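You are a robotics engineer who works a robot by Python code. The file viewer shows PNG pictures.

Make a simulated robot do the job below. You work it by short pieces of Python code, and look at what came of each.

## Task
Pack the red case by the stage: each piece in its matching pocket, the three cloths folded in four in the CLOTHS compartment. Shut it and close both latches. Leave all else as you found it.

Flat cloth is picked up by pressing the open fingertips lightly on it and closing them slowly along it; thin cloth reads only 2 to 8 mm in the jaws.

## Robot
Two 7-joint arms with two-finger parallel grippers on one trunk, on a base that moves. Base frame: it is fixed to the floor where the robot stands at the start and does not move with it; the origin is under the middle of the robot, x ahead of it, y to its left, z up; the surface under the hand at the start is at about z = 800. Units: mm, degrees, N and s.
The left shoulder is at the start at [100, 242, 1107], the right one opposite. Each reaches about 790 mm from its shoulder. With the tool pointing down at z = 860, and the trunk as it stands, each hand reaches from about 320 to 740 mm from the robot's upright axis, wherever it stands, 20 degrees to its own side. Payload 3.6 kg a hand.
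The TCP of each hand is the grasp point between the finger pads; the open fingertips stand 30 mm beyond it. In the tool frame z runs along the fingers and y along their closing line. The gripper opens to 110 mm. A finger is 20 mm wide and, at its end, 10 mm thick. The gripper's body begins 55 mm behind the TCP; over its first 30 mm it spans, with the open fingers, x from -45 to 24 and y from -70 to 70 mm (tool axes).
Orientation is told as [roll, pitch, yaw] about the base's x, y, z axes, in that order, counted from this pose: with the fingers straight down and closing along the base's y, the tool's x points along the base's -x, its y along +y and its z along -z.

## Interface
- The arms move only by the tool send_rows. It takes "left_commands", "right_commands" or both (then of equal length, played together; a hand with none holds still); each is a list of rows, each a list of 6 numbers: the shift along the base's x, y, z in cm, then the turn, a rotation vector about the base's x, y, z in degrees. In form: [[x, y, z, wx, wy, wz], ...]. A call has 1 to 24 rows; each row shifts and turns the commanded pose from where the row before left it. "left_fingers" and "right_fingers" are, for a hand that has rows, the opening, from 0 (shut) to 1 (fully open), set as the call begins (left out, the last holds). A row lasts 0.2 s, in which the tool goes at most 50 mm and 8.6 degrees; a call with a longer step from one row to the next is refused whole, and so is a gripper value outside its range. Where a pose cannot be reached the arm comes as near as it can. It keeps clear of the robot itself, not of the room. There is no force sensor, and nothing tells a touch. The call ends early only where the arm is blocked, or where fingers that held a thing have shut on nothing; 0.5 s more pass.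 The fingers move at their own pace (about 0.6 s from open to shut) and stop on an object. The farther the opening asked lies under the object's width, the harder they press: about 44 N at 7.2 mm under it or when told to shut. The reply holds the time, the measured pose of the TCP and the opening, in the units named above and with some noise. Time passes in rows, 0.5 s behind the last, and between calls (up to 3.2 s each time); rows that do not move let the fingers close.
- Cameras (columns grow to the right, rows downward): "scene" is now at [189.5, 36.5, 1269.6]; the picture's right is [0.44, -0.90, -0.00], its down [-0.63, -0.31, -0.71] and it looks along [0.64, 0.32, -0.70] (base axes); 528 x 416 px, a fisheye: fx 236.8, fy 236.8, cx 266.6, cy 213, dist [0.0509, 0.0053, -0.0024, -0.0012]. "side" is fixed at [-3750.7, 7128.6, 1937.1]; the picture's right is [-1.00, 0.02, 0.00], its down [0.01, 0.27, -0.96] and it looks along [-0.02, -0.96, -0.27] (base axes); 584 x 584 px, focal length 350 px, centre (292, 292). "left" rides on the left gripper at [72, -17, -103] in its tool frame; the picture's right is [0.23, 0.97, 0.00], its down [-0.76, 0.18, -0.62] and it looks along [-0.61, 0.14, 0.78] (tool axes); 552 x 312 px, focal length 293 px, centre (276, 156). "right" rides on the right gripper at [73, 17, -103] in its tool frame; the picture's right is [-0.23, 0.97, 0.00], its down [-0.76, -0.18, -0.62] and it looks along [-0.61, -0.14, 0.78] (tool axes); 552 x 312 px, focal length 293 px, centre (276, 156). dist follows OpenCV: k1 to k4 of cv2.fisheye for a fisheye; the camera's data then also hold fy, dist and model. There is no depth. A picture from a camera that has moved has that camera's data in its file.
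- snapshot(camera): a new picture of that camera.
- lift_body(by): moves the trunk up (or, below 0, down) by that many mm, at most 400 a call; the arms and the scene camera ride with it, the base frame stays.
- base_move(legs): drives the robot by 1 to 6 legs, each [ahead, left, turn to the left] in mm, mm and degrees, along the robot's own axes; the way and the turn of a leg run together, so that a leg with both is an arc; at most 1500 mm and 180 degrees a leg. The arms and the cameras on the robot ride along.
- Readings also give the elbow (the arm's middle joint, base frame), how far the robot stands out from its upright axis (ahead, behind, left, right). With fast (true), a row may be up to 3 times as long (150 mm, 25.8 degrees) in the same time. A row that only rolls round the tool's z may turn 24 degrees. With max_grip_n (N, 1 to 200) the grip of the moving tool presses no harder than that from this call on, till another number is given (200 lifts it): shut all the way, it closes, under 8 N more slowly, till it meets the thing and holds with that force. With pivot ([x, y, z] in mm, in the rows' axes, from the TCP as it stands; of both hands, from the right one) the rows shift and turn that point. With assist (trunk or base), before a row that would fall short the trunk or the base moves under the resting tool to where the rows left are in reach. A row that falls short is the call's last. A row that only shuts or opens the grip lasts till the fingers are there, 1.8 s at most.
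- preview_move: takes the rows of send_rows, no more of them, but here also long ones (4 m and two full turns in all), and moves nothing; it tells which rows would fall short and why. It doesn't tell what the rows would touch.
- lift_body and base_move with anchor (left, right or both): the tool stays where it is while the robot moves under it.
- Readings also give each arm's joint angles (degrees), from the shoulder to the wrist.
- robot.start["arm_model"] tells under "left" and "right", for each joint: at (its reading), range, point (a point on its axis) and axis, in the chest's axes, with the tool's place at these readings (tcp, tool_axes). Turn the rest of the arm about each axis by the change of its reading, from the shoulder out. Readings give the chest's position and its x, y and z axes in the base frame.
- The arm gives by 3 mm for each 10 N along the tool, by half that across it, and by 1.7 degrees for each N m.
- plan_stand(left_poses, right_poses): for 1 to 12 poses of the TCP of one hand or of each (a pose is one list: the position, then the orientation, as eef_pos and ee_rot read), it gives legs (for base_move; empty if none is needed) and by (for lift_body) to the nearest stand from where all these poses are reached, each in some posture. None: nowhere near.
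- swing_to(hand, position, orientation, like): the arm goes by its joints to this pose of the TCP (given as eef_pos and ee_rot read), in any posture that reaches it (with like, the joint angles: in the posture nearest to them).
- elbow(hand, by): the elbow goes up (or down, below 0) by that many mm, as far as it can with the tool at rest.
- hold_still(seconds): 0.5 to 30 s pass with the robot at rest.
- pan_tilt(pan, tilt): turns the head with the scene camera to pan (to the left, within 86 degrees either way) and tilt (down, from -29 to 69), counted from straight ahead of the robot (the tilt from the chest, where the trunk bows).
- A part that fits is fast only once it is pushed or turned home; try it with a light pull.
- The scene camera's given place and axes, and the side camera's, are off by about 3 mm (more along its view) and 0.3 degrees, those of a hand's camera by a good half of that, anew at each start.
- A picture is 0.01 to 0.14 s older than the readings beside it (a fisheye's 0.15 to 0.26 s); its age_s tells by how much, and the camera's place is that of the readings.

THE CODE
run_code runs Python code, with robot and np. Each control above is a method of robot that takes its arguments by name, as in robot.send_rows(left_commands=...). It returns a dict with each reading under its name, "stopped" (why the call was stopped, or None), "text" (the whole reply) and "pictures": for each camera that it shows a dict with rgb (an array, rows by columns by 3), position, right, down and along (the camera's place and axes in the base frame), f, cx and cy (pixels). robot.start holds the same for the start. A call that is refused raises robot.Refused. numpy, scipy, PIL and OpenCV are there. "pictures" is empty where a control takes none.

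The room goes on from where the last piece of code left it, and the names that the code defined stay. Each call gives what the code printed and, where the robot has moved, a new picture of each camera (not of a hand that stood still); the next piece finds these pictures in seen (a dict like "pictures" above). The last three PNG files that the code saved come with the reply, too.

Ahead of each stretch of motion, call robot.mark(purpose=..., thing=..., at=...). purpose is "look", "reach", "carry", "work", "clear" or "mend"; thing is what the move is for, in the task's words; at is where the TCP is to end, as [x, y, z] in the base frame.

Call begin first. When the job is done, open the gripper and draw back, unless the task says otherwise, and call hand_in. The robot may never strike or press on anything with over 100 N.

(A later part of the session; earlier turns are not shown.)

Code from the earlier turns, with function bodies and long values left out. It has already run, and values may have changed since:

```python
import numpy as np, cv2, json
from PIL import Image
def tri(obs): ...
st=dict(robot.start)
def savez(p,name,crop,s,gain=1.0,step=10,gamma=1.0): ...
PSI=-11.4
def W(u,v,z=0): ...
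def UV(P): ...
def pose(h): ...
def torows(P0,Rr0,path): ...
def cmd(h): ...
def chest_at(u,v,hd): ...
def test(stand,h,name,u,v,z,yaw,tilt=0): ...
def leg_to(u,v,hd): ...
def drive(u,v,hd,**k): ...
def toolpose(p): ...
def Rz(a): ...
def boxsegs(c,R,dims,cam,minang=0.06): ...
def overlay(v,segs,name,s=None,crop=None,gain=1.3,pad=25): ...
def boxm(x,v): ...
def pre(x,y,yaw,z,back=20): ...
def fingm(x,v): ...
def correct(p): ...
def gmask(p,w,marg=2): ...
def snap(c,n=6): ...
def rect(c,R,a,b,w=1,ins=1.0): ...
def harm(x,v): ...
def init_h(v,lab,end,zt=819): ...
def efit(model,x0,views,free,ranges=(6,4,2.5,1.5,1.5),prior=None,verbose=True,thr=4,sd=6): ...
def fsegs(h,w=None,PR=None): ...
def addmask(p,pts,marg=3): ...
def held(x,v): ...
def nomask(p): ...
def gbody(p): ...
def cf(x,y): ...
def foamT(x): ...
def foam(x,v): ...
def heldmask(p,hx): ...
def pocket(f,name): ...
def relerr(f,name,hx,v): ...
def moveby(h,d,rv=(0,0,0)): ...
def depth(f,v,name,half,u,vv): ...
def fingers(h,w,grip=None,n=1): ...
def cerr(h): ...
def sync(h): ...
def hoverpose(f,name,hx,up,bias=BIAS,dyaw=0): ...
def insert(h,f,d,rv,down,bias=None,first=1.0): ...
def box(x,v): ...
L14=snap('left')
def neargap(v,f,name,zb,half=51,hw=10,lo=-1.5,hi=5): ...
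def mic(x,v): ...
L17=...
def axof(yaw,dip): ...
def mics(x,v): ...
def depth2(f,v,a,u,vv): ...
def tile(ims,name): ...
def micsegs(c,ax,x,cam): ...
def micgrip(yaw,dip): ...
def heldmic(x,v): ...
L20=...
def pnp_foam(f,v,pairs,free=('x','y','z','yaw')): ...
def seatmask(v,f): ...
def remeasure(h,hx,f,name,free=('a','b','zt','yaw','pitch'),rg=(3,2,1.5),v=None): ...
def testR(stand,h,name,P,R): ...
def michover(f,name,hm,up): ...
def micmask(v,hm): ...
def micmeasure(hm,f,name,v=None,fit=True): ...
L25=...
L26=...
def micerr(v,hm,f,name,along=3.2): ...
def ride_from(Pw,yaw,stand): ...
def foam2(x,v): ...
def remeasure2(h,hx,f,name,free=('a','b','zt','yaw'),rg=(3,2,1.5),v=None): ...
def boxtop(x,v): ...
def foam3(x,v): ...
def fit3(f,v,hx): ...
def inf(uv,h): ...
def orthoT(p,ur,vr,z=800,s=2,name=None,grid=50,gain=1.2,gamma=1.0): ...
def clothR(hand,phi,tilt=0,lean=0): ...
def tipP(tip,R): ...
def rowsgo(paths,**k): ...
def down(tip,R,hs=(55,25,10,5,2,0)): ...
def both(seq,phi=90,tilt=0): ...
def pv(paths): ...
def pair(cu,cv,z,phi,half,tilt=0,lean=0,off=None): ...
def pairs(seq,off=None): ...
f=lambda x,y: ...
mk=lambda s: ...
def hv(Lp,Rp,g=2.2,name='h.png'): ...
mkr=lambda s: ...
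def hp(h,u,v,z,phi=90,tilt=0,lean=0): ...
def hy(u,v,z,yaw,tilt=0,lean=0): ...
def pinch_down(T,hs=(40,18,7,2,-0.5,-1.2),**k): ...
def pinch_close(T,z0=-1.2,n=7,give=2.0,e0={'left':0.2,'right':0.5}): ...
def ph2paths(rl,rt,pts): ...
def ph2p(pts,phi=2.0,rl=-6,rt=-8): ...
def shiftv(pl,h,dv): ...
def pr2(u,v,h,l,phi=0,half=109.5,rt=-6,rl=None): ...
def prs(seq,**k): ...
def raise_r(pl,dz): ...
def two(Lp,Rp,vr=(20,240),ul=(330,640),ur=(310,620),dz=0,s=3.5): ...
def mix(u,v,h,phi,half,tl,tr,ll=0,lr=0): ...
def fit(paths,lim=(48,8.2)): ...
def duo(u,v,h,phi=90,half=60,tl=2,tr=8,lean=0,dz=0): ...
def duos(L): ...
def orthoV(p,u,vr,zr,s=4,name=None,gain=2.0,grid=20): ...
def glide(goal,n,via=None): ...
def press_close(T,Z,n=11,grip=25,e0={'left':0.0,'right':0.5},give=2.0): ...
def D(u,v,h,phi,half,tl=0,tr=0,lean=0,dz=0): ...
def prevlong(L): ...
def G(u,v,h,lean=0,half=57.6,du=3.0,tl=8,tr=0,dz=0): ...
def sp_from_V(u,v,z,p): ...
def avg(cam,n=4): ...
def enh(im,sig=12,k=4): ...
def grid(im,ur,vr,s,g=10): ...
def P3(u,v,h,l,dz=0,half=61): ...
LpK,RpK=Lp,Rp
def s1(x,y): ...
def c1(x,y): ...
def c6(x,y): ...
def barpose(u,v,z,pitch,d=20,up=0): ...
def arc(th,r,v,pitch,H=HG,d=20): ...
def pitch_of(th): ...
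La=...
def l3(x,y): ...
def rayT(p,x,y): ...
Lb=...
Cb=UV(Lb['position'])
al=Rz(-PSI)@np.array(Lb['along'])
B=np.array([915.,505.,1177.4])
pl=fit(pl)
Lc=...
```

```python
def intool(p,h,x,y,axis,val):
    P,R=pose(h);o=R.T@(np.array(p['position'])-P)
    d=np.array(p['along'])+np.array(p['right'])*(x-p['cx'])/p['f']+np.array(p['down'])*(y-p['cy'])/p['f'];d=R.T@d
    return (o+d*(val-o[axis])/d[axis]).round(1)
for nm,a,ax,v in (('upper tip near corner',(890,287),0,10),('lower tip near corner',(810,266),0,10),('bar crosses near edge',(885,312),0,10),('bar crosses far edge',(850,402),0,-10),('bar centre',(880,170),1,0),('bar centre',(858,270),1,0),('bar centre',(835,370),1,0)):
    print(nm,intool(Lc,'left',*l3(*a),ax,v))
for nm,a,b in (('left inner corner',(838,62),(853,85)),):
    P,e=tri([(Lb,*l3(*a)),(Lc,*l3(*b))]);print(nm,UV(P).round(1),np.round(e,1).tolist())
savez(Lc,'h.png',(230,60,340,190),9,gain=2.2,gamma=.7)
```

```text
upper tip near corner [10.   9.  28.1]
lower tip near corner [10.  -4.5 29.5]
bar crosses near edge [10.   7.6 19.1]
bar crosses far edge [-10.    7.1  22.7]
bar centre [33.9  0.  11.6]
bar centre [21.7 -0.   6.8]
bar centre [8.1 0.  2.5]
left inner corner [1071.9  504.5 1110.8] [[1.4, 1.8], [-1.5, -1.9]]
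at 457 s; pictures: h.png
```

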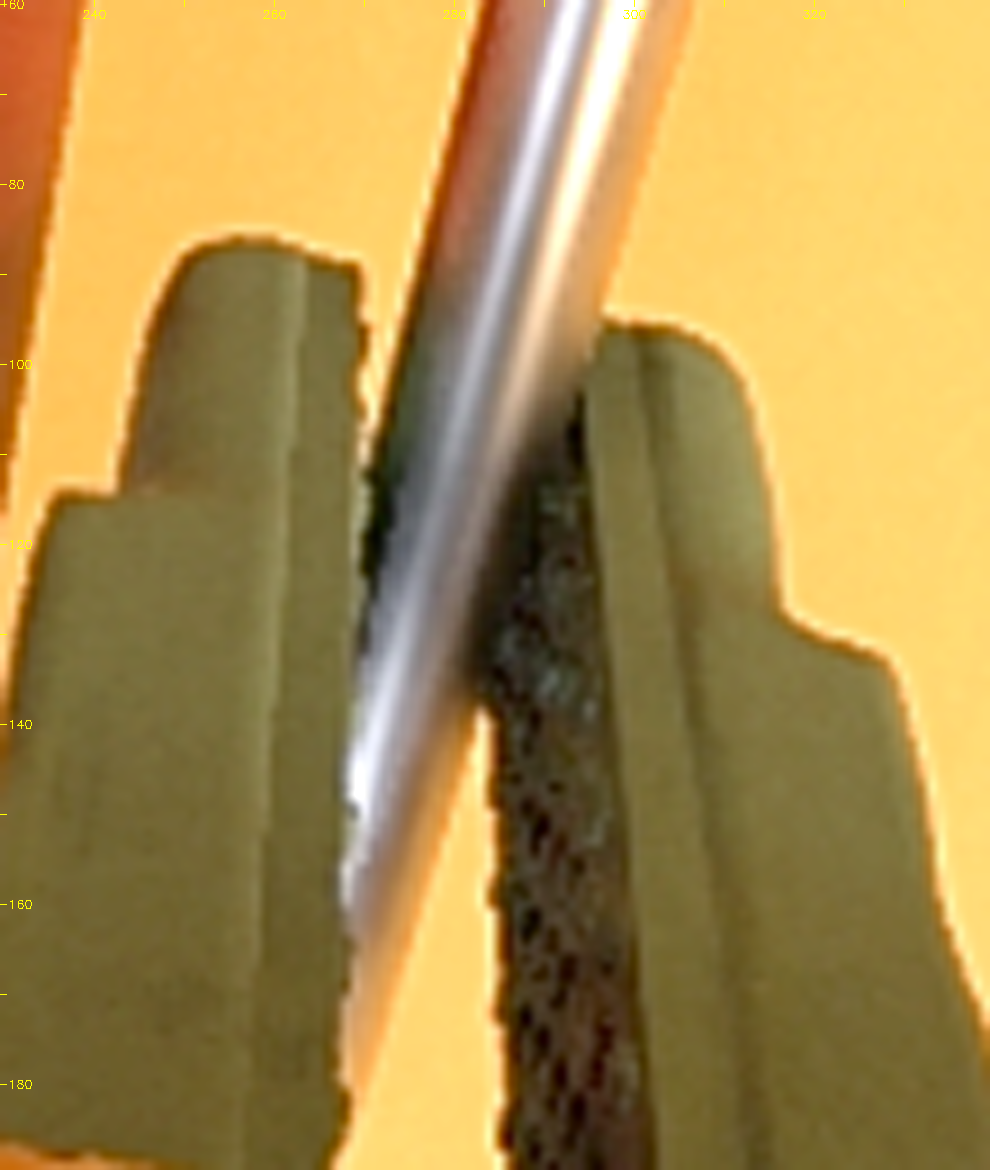

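```python
B=np.array([915+7.5*np.cos(np.radians(25)),505.,1177.4-7.5*np.sin(np.radians(25))-0.5])
p0=cmd('left');p1=barpose(*B,25,d=20.5)
rowsgo({'left':[p0,((p0[0]+p1[0])/2,p1[1]),p1]},left_fingers=17/110)
rowsgo({'left':[p1]*2},left_fingers=0,max_grip_n=25)
Lc=snap('left');savez(Lc,'h.png',(200,0,380,200),6,gain=2.2,gamma=.7);print(B)
```

```text
left [ 913.   503.1 1177.7] err [-0.6 -1.8 -0. ] w 16.8 q [121, 20, -92, 69, 70, -70, -11] 458.5
left [ 913.2  503.2 1177.3] err [-0.3 -1.7 -0.4] w 9.9 q [122, 20, -92, 68, 71, -70, -12] 459.5
[ 921.7973084   505.         1173.73036304]
at 460 s; pictures: scene, left, side, h.png
```

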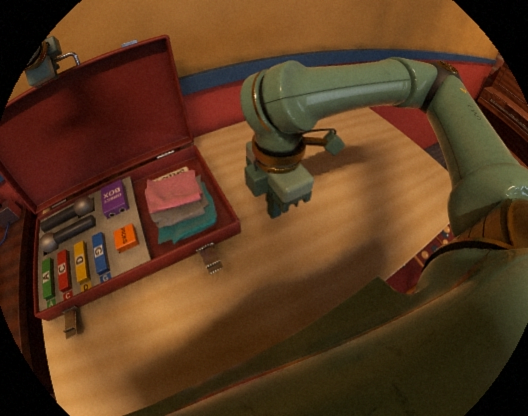

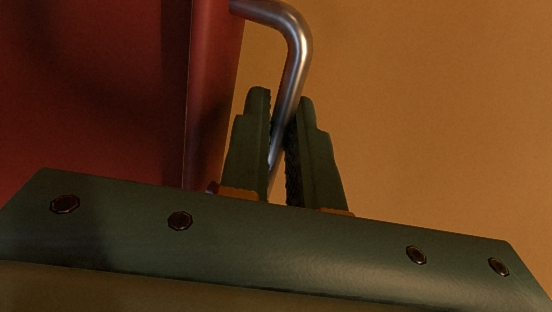

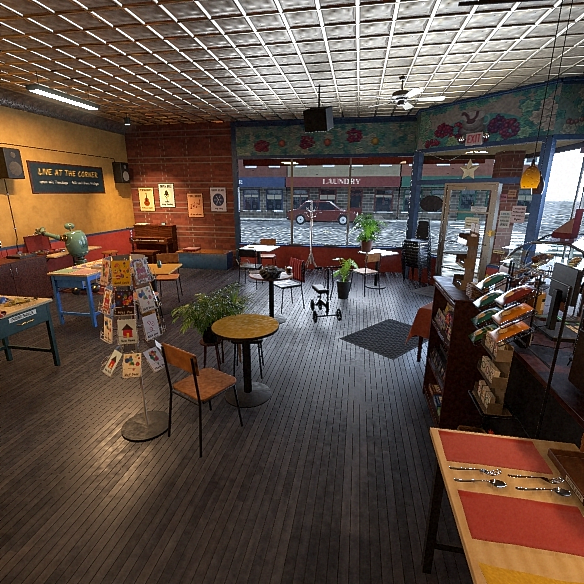

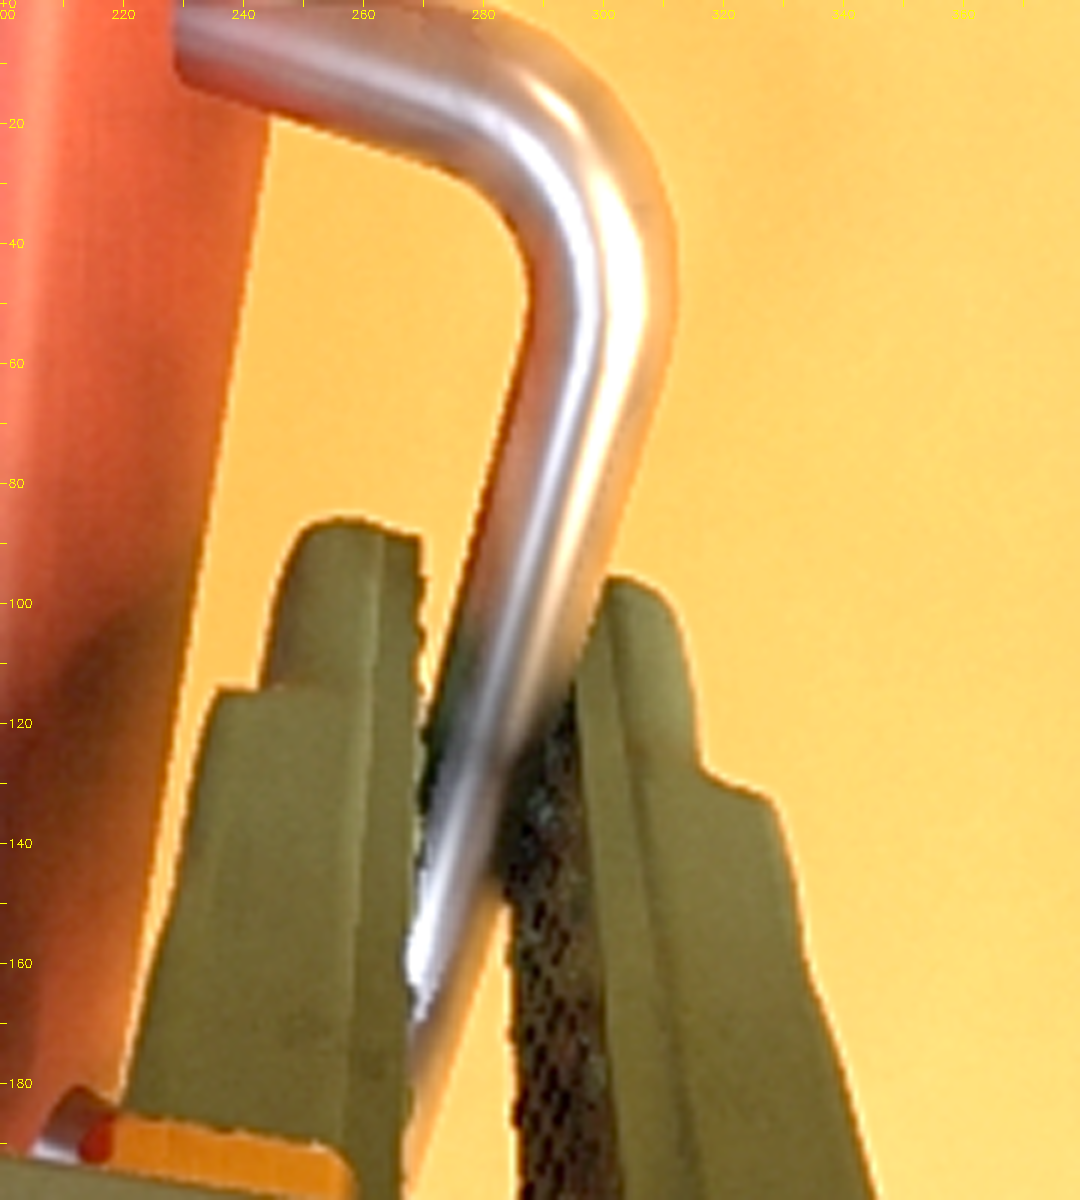

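```python
HG=np.array([867.,854.]);r0=np.hypot(*(B[[0,2]]-HG));th0=np.degrees(np.arctan2(B[2]-HG[1],HG[0]-B[0]));print(r0,th0)
def pitch_of(th): return np.interp(th,[2,25,50,75,th0],[78,63,45,30,25])
robot.mark(purpose='work',thing="red case's lid",at=W(540,505,877).tolist())
def lidstage(ths,r=None,H=None,v=505,d=20.5):
    n=len(ths);r=np.linspace(lidstage.r,lidstage.r if r is None else r,n+1)[1:];lidstage.r=r[-1]
    pl=fit({'left':[arc(t,rr,v,pitch_of(t),H=HG,d=d) for t,rr in zip(ths,r)]})
    if not pv(pl): return
    rowsgo(pl);e=Rz(-PSI)@cerr('left');t=np.radians(ths[-1])
    print('err u,v,z',e.round(1),'radial',round(-e[0]*np.cos(t)+e[2]*np.sin(t),1),'lag',round(e[0]*np.sin(t)+e[2]*np.cos(t),1),st['left_ee_rot'])
    Lc=snap('left');savez(Lc,'h.png',(130,0,450,230),4,gain=2.0,gamma=.7)
lidstage.r=r0
lidstage([th0-1,th0-3,th0-6,th0-9.5,th0-13,th0-16.5,th0-20,th0-23.5,th0-26])
```

```text
324.3921239116718 99.72520907674316
every row is in reach
left [ 767.1  506.1 1170.2] err [-0.6  1.2 -0.1] w 9.9 q [132, 33, -95, 106, 85, -92, 14] 461.7
err u,v,z [-0.8  1.1 -0.1] radial 0.2 lag -0.8 [59.6, 1.0, -101.3]
at 462 s; pictures: scene, left, side, h.png
```

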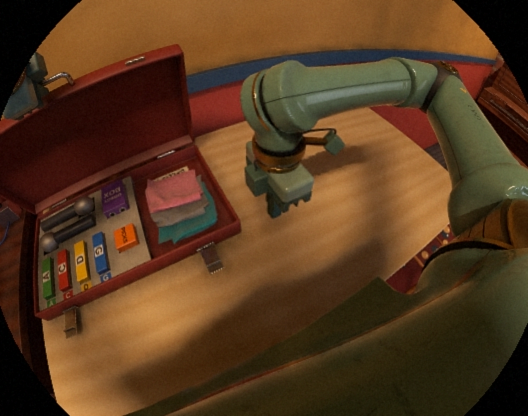

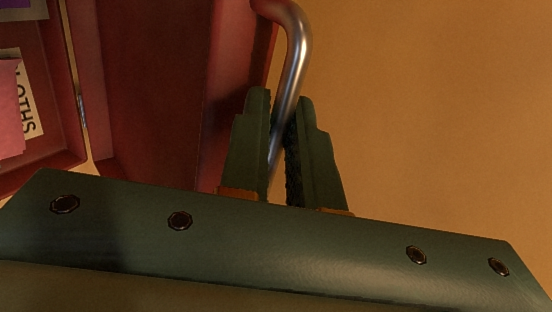

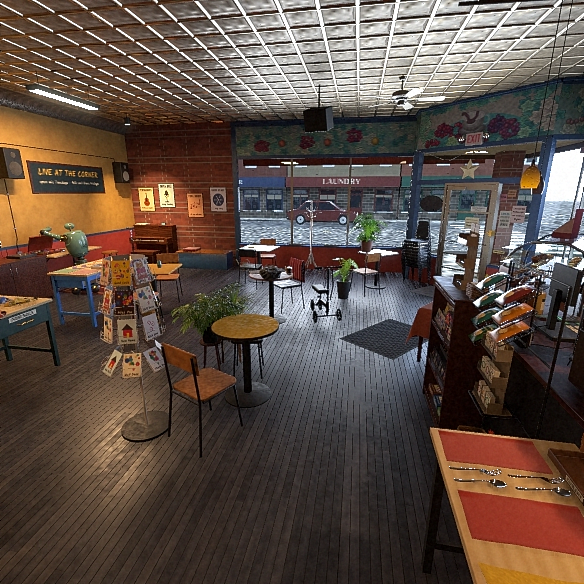

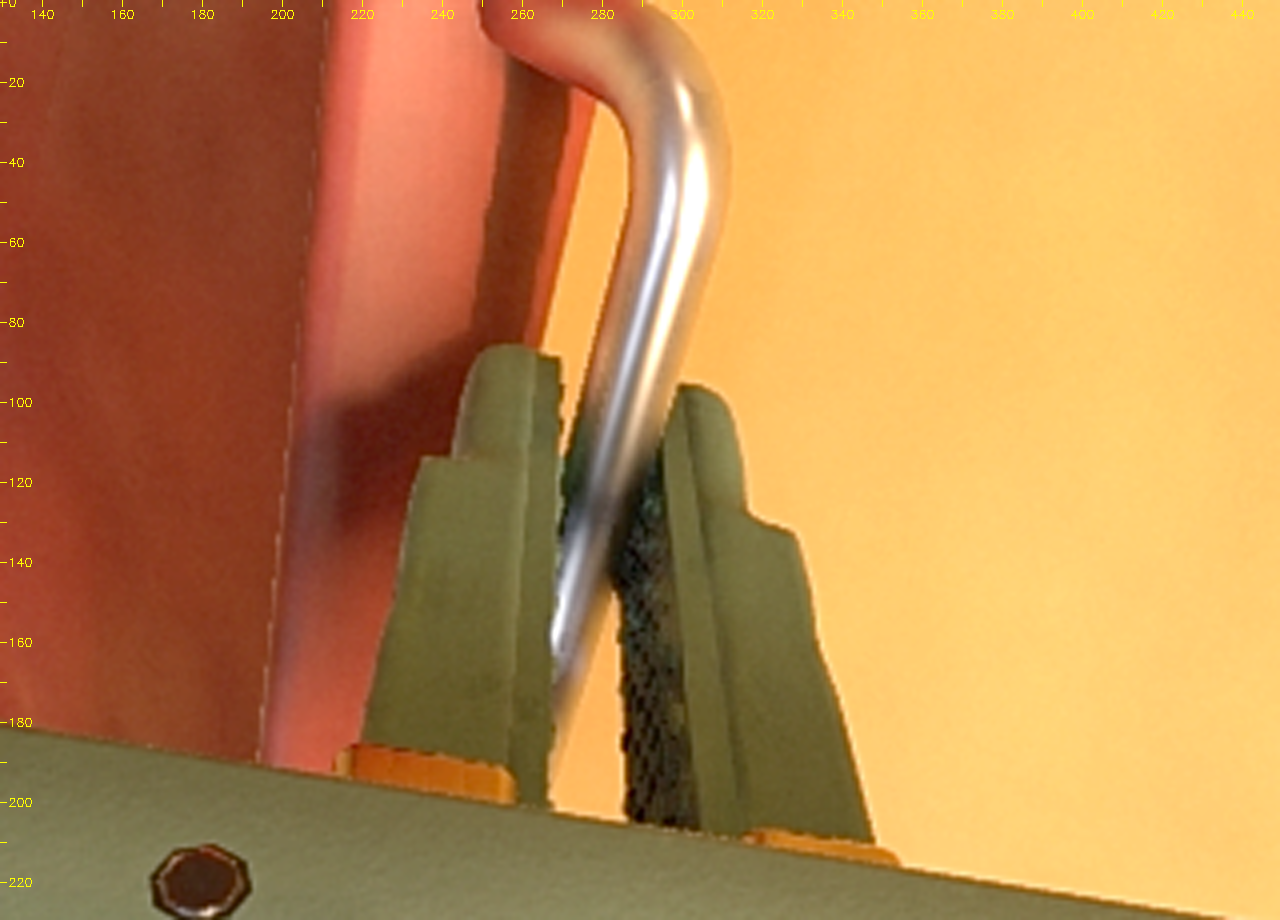

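```python
lidstage([72,69,65.5,62,58,54,50,46,42,38.5,35.5,34])
```

```text
every row is in reach
left [ 591.2  508.2 1041.8] err [-0.9  3.4 -1.5] w 9.9 q [136, 38, -102, 136, 112, -100, 38] 464.6
err u,v,z [-1.6  3.2 -1.5] radial 0.5 lag -2.2 [33.7, 0.8, -101.3]
at 465 s; pictures: scene, left, side, h.png
```

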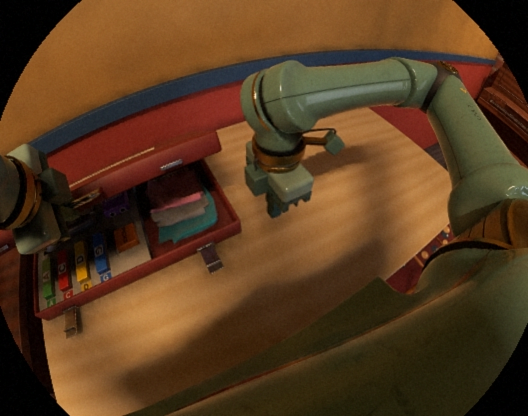

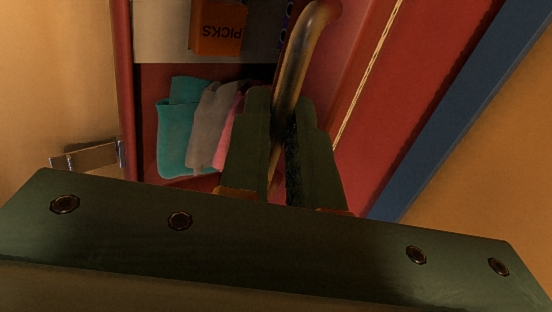

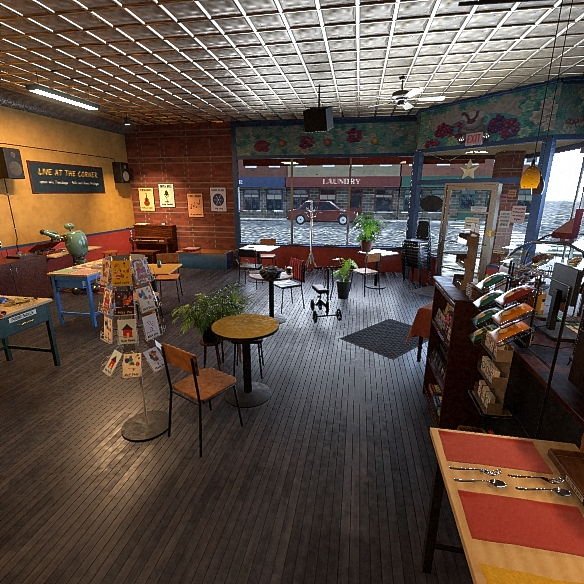

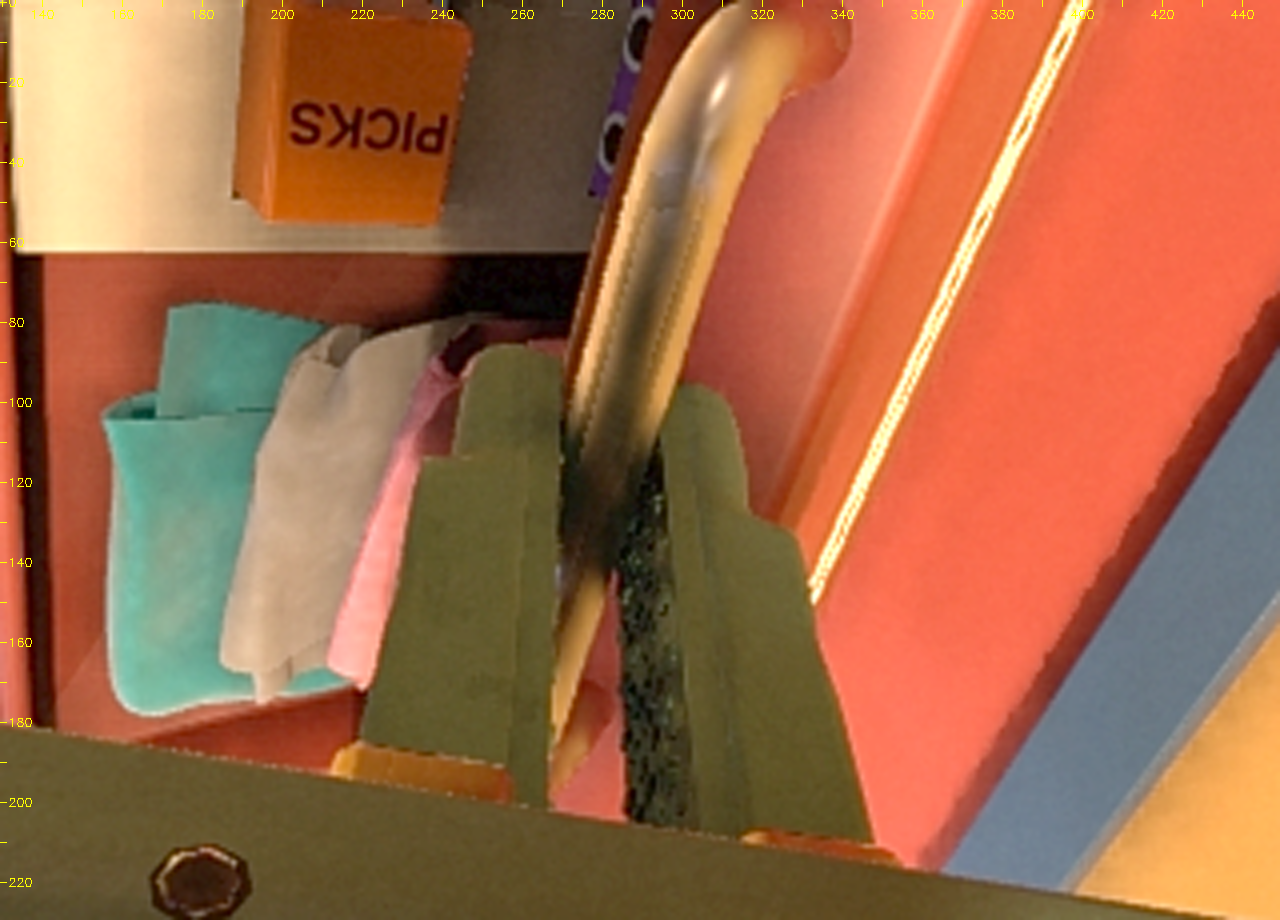

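```python
def lidstage(ths,vs,rs):
    pl=fit({'left':[arc(t,rr,v,pitch_of(t),H=HG,d=20.5) for t,v,rr in zip(ths,vs,rs)]})
    if not pv(pl): return
    rowsgo(pl);e=Rz(-PSI)@cerr('left');t=np.radians(ths[-1])
    print('err u,v,z',e.round(1),'radial',round(-e[0]*np.cos(t)+e[2]*np.sin(t),1),'lag',round(e[0]*np.sin(t)+e[2]*np.cos(t),1),st['left_ee_rot'])
    Lc=snap('left');savez(Lc,'h.png',(130,0,450,230),4,gain=2.0,gamma=.7)
ths=[32.5,30,27,23.5,20,16.5,13,10,8,6.5]
lidstage(ths,np.linspace(507,510,len(ths)),np.linspace(r0+0.3,r0+1.2,len(ths)))
```

```text
every row is in reach
left [540.  507.6 899.5] err [-1.5 -2.2 -0.5] w 9.9 q [118, 37, -110, 138, 102, -93, 40] 467.0
err u,v,z [-1.  -2.4 -0.5] radial 1.0 lag -0.6 [15.2, 0.2, -101.6]
at 467 s; pictures: scene, left, side, h.png
```

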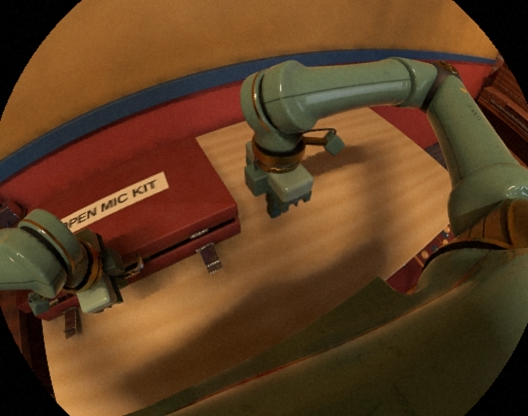

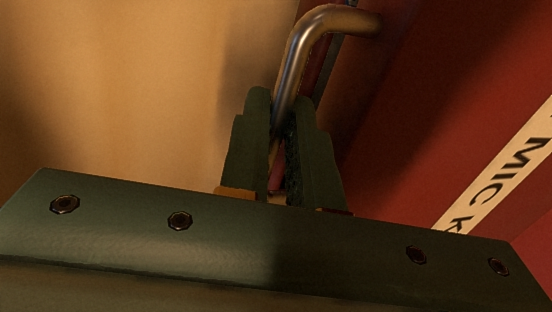

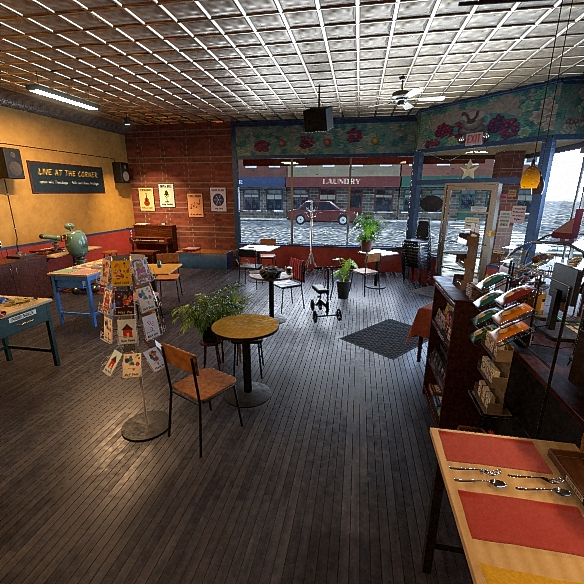

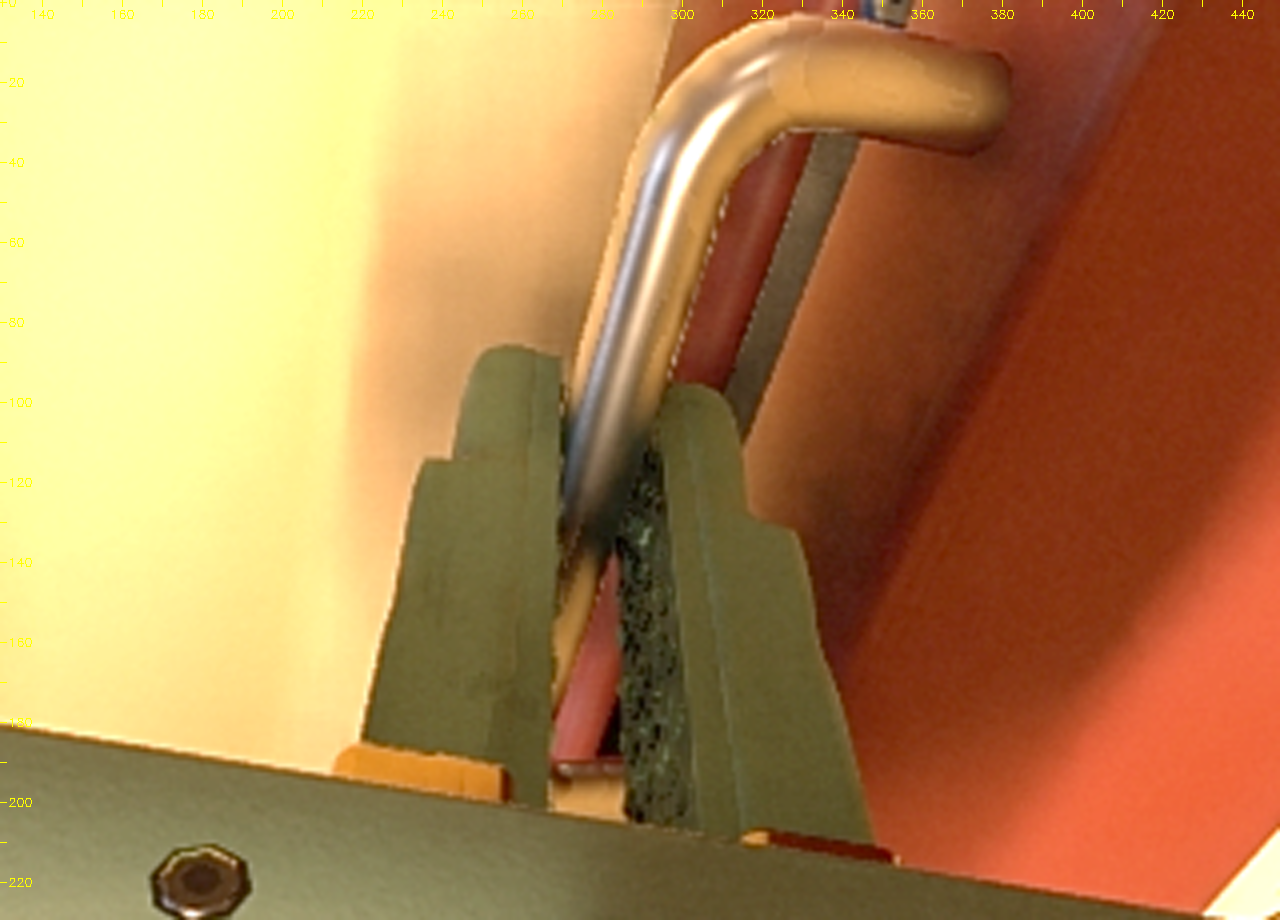

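```python
P0,R0=cmd('left')
def dn(z): return (P0+W(-0.5-0.05*z,-2,-z),R0)
rowsgo({'left':[dn(4),dn(8),dn(11),dn(13)]});print(Rz(-PSI)@cerr('left'))
Rp=snap('right');Sp=snap('scene')
savez(Rp,'h.png',(0,90,260,260),5,gain=2.0,gamma=.7)
savez(Sp,'s.png',(120,170,270,300),7,gain=2.2,gamma=.7)
```

```text
left [538.9 507.4 886.5] err [-1.1 -0.4 -0.5] w 9.9 q [116, 37, -111, 138, 99, -92, 41] 468.1
[-0.96828889 -0.56459368 -0.53716294]
at 468 s; pictures: scene, left, side, h.png, s.png
```

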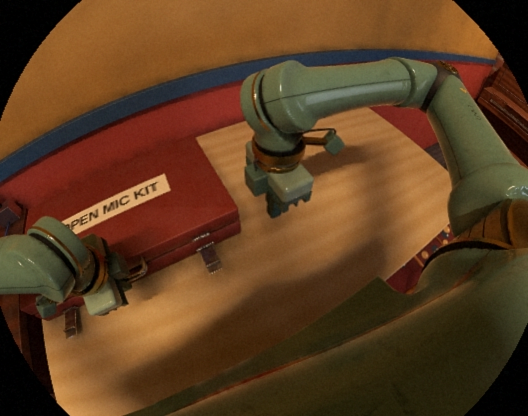

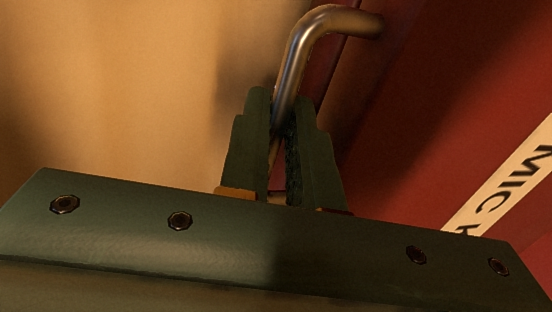

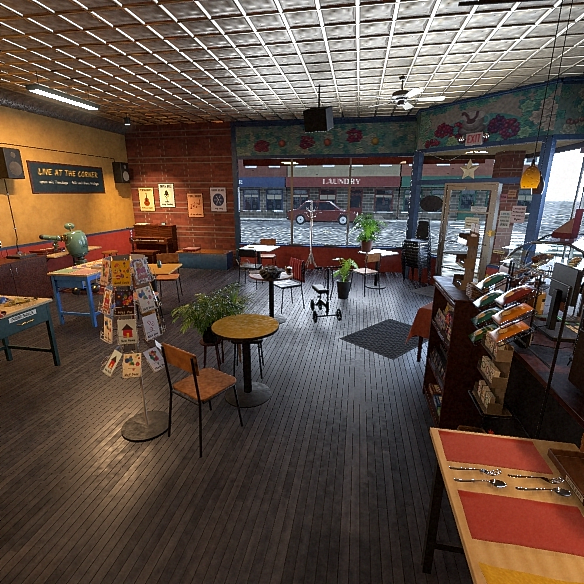

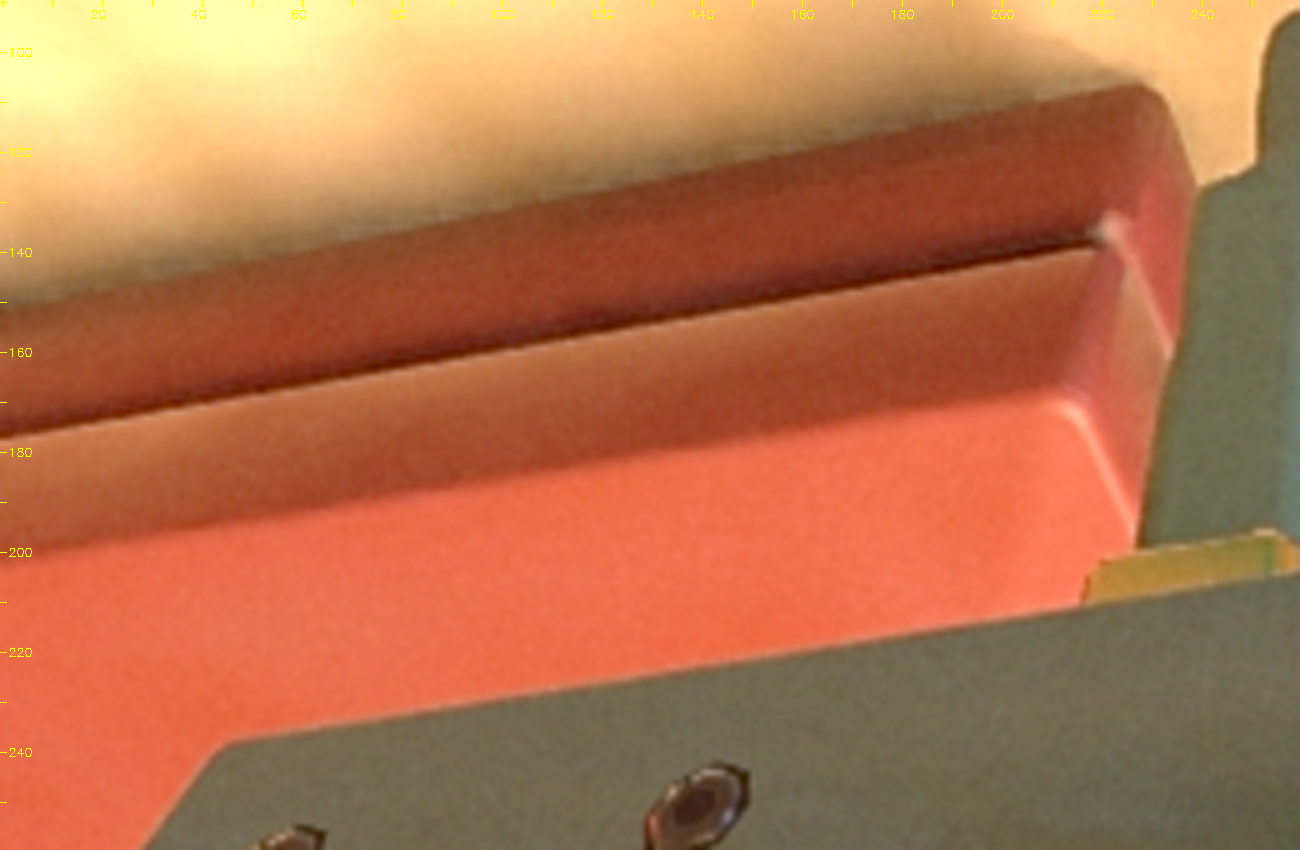

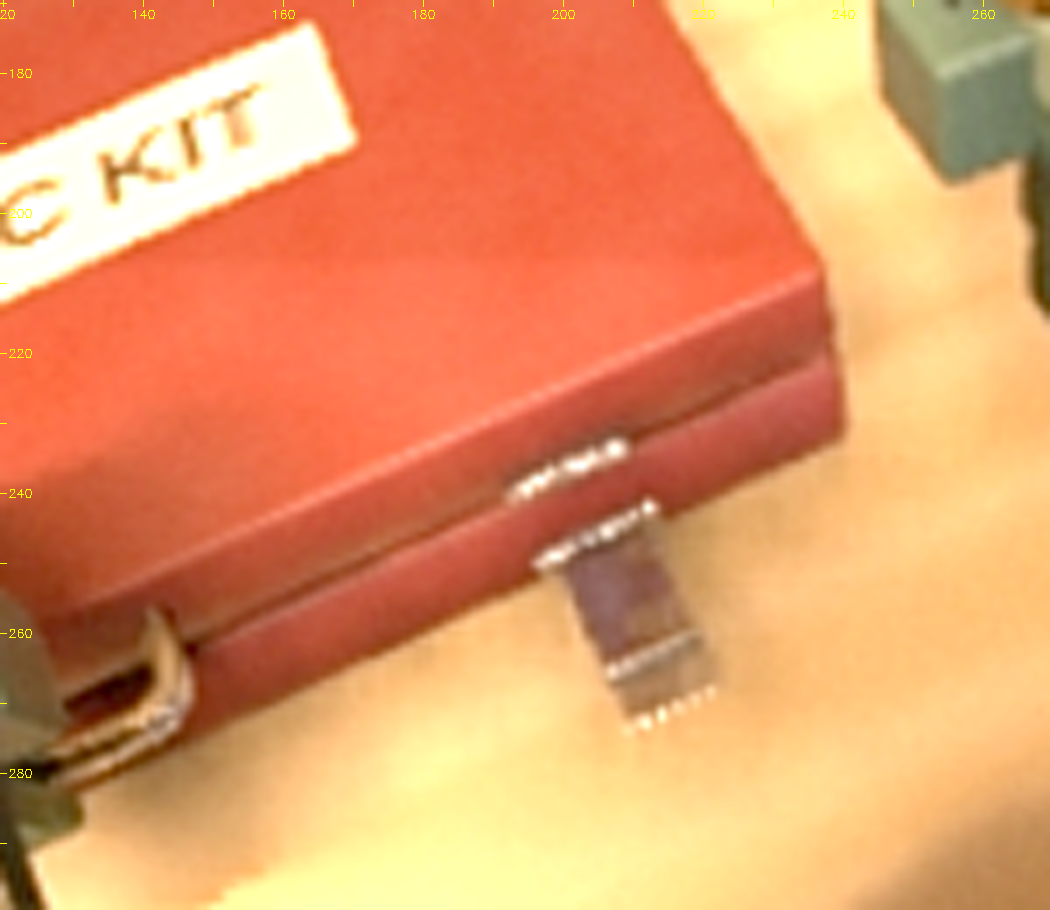

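```python
rowsgo({'left':[dn(15.5),dn(18)]});print(Rz(-PSI)@cerr('left'))
if cerr('left')[2]<1.2:
    rowsgo({'left':[dn(21)]});print(Rz(-PSI)@cerr('left'))
Rp=snap('right');Sp=snap('scene');Lp=snap('left')
savez(Lp,'h.png',(130,0,450,230),4,gain=2.0,gamma=.7)
savez(Sp,'s.png',(120,170,270,300),7,gain=2.2,gamma=.7)
```

```text
left [538.7 507.7 881.4] err [-1.  -0.1 -0.6] w 9.9 q [115, 37, -112, 138, 98, -92, 41] 468.8
[-0.97364033 -0.31004379 -0.63716294]
left [538.7 507.6 880.9] err [-0.9 -0.2  1.9] w 9.9 q [115, 37, -112, 138, 97, -92, 41] 469.2
[-0.8038746  -0.40807091  1.86283706]
at 469 s; pictures: scene, left, side, h.png, s.png
```

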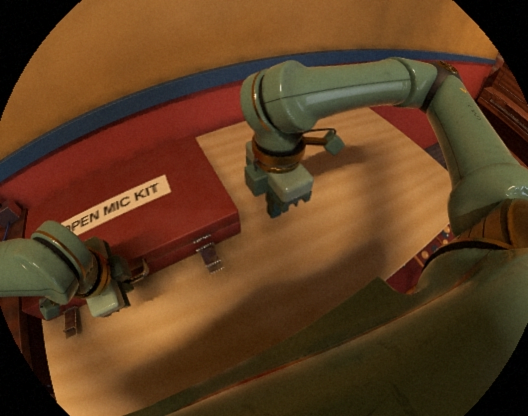

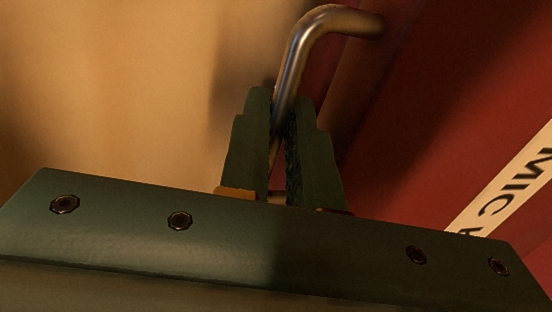

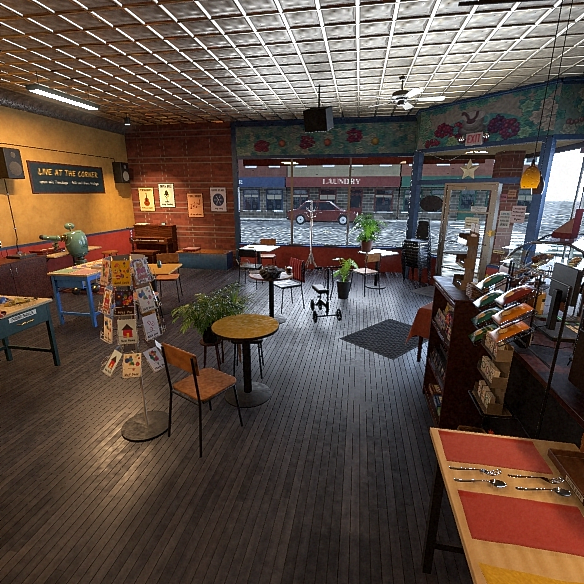

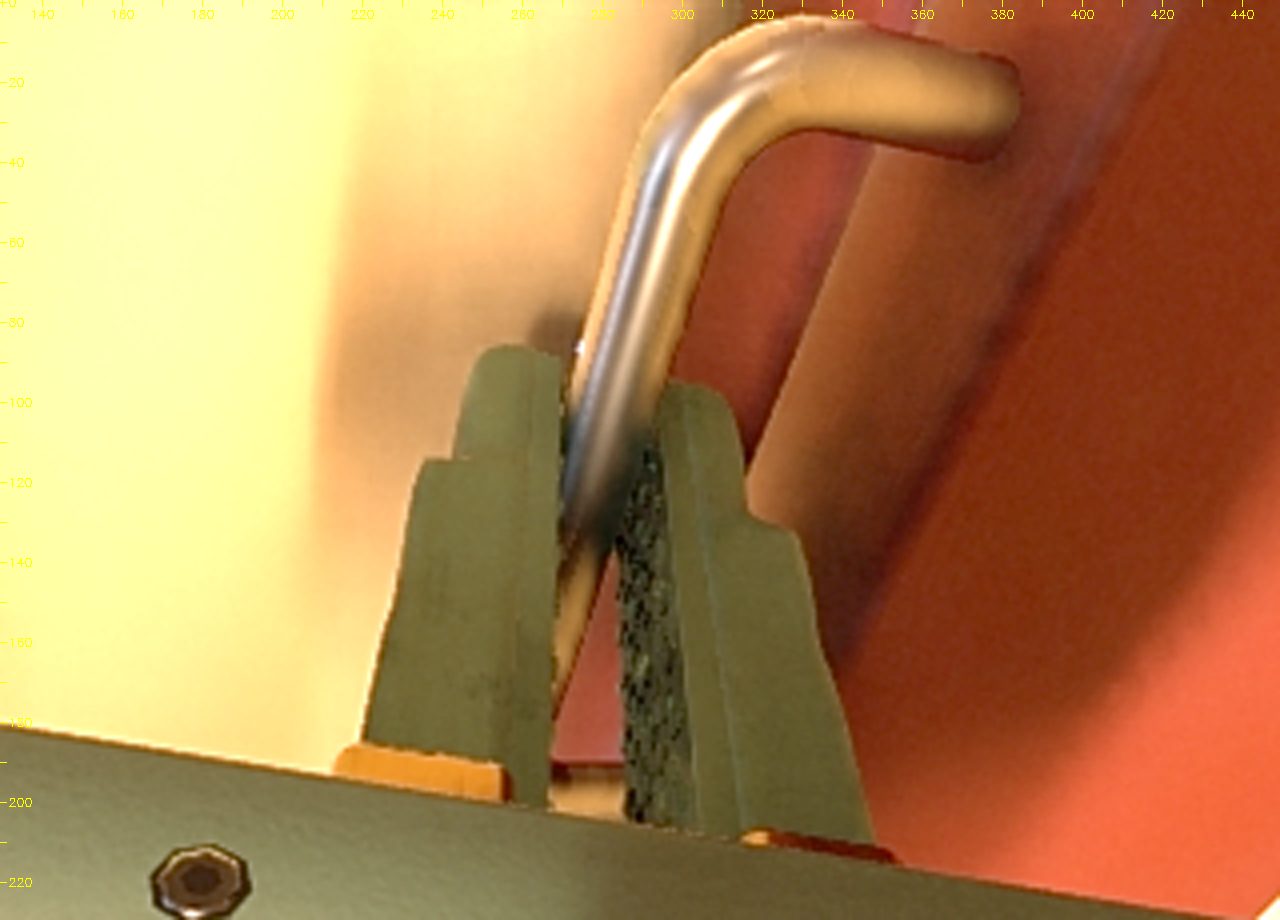

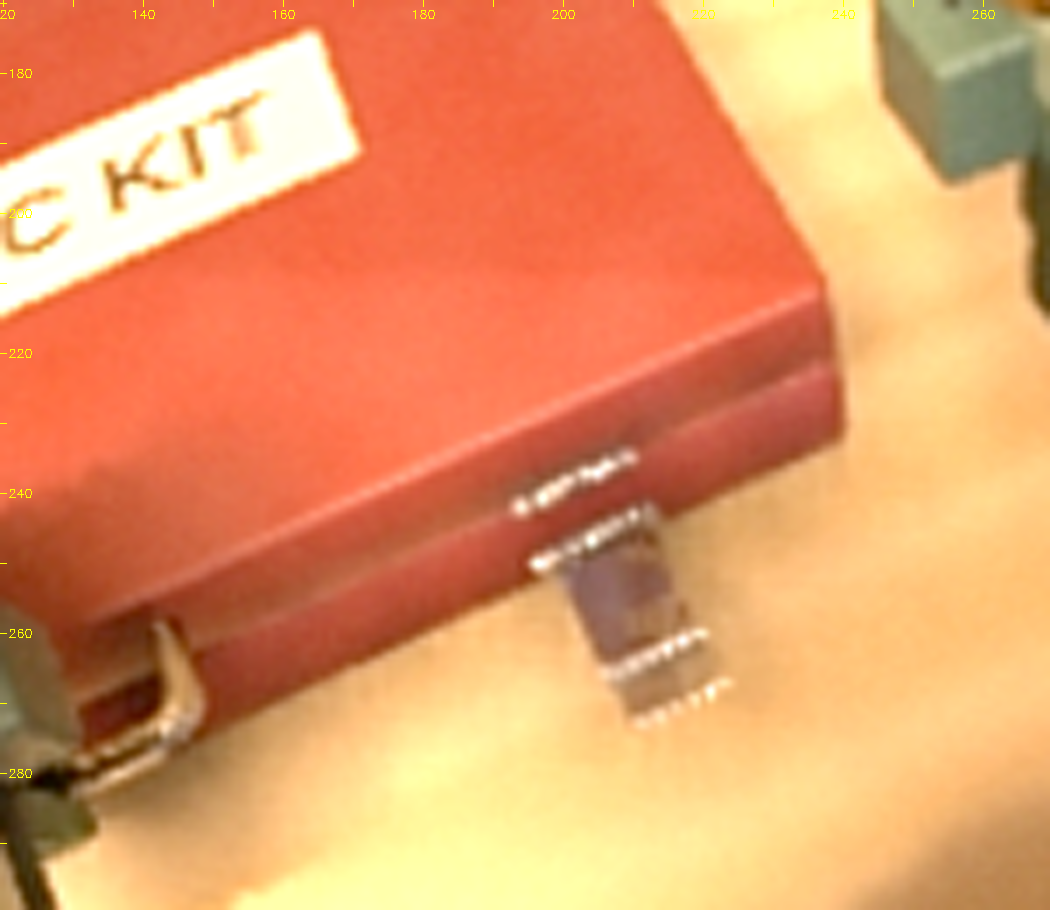

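```python
def crop(p,c,s,g=1.6):
    savez(p,'t.png',c,s,gain=g,gamma=.8);return np.array(Image.open('t.png'))
a=np.hstack([crop(L26,(340,70,540,180),4.5),crop(L20,(400,60,550,170),4.5)])
b=np.hstack([crop(L25,(300,70,440,180),4.5),crop(L17,(410,80,550,190),4.5),crop(L14,(70,25,170,135),4.5)])
w=max(a.shape[1],b.shape[1]);pad=lambda x:np.pad(x,((0,0),(0,w-x.shape[1]),(0,0)))
Image.fromarray(np.vstack([pad(a),pad(b)])).save('a.png')
Image.fromarray(np.hstack([crop(LpK,(0,70,130,150),6,2.2),crop(RpK,(430,70,552,150),6,2.0)])).save('b.png')
Image.fromarray(np.zeros((4,4,3),np.uint8)).save('t.png')
```

```text
at 469 s; pictures: a.png, b.png
```

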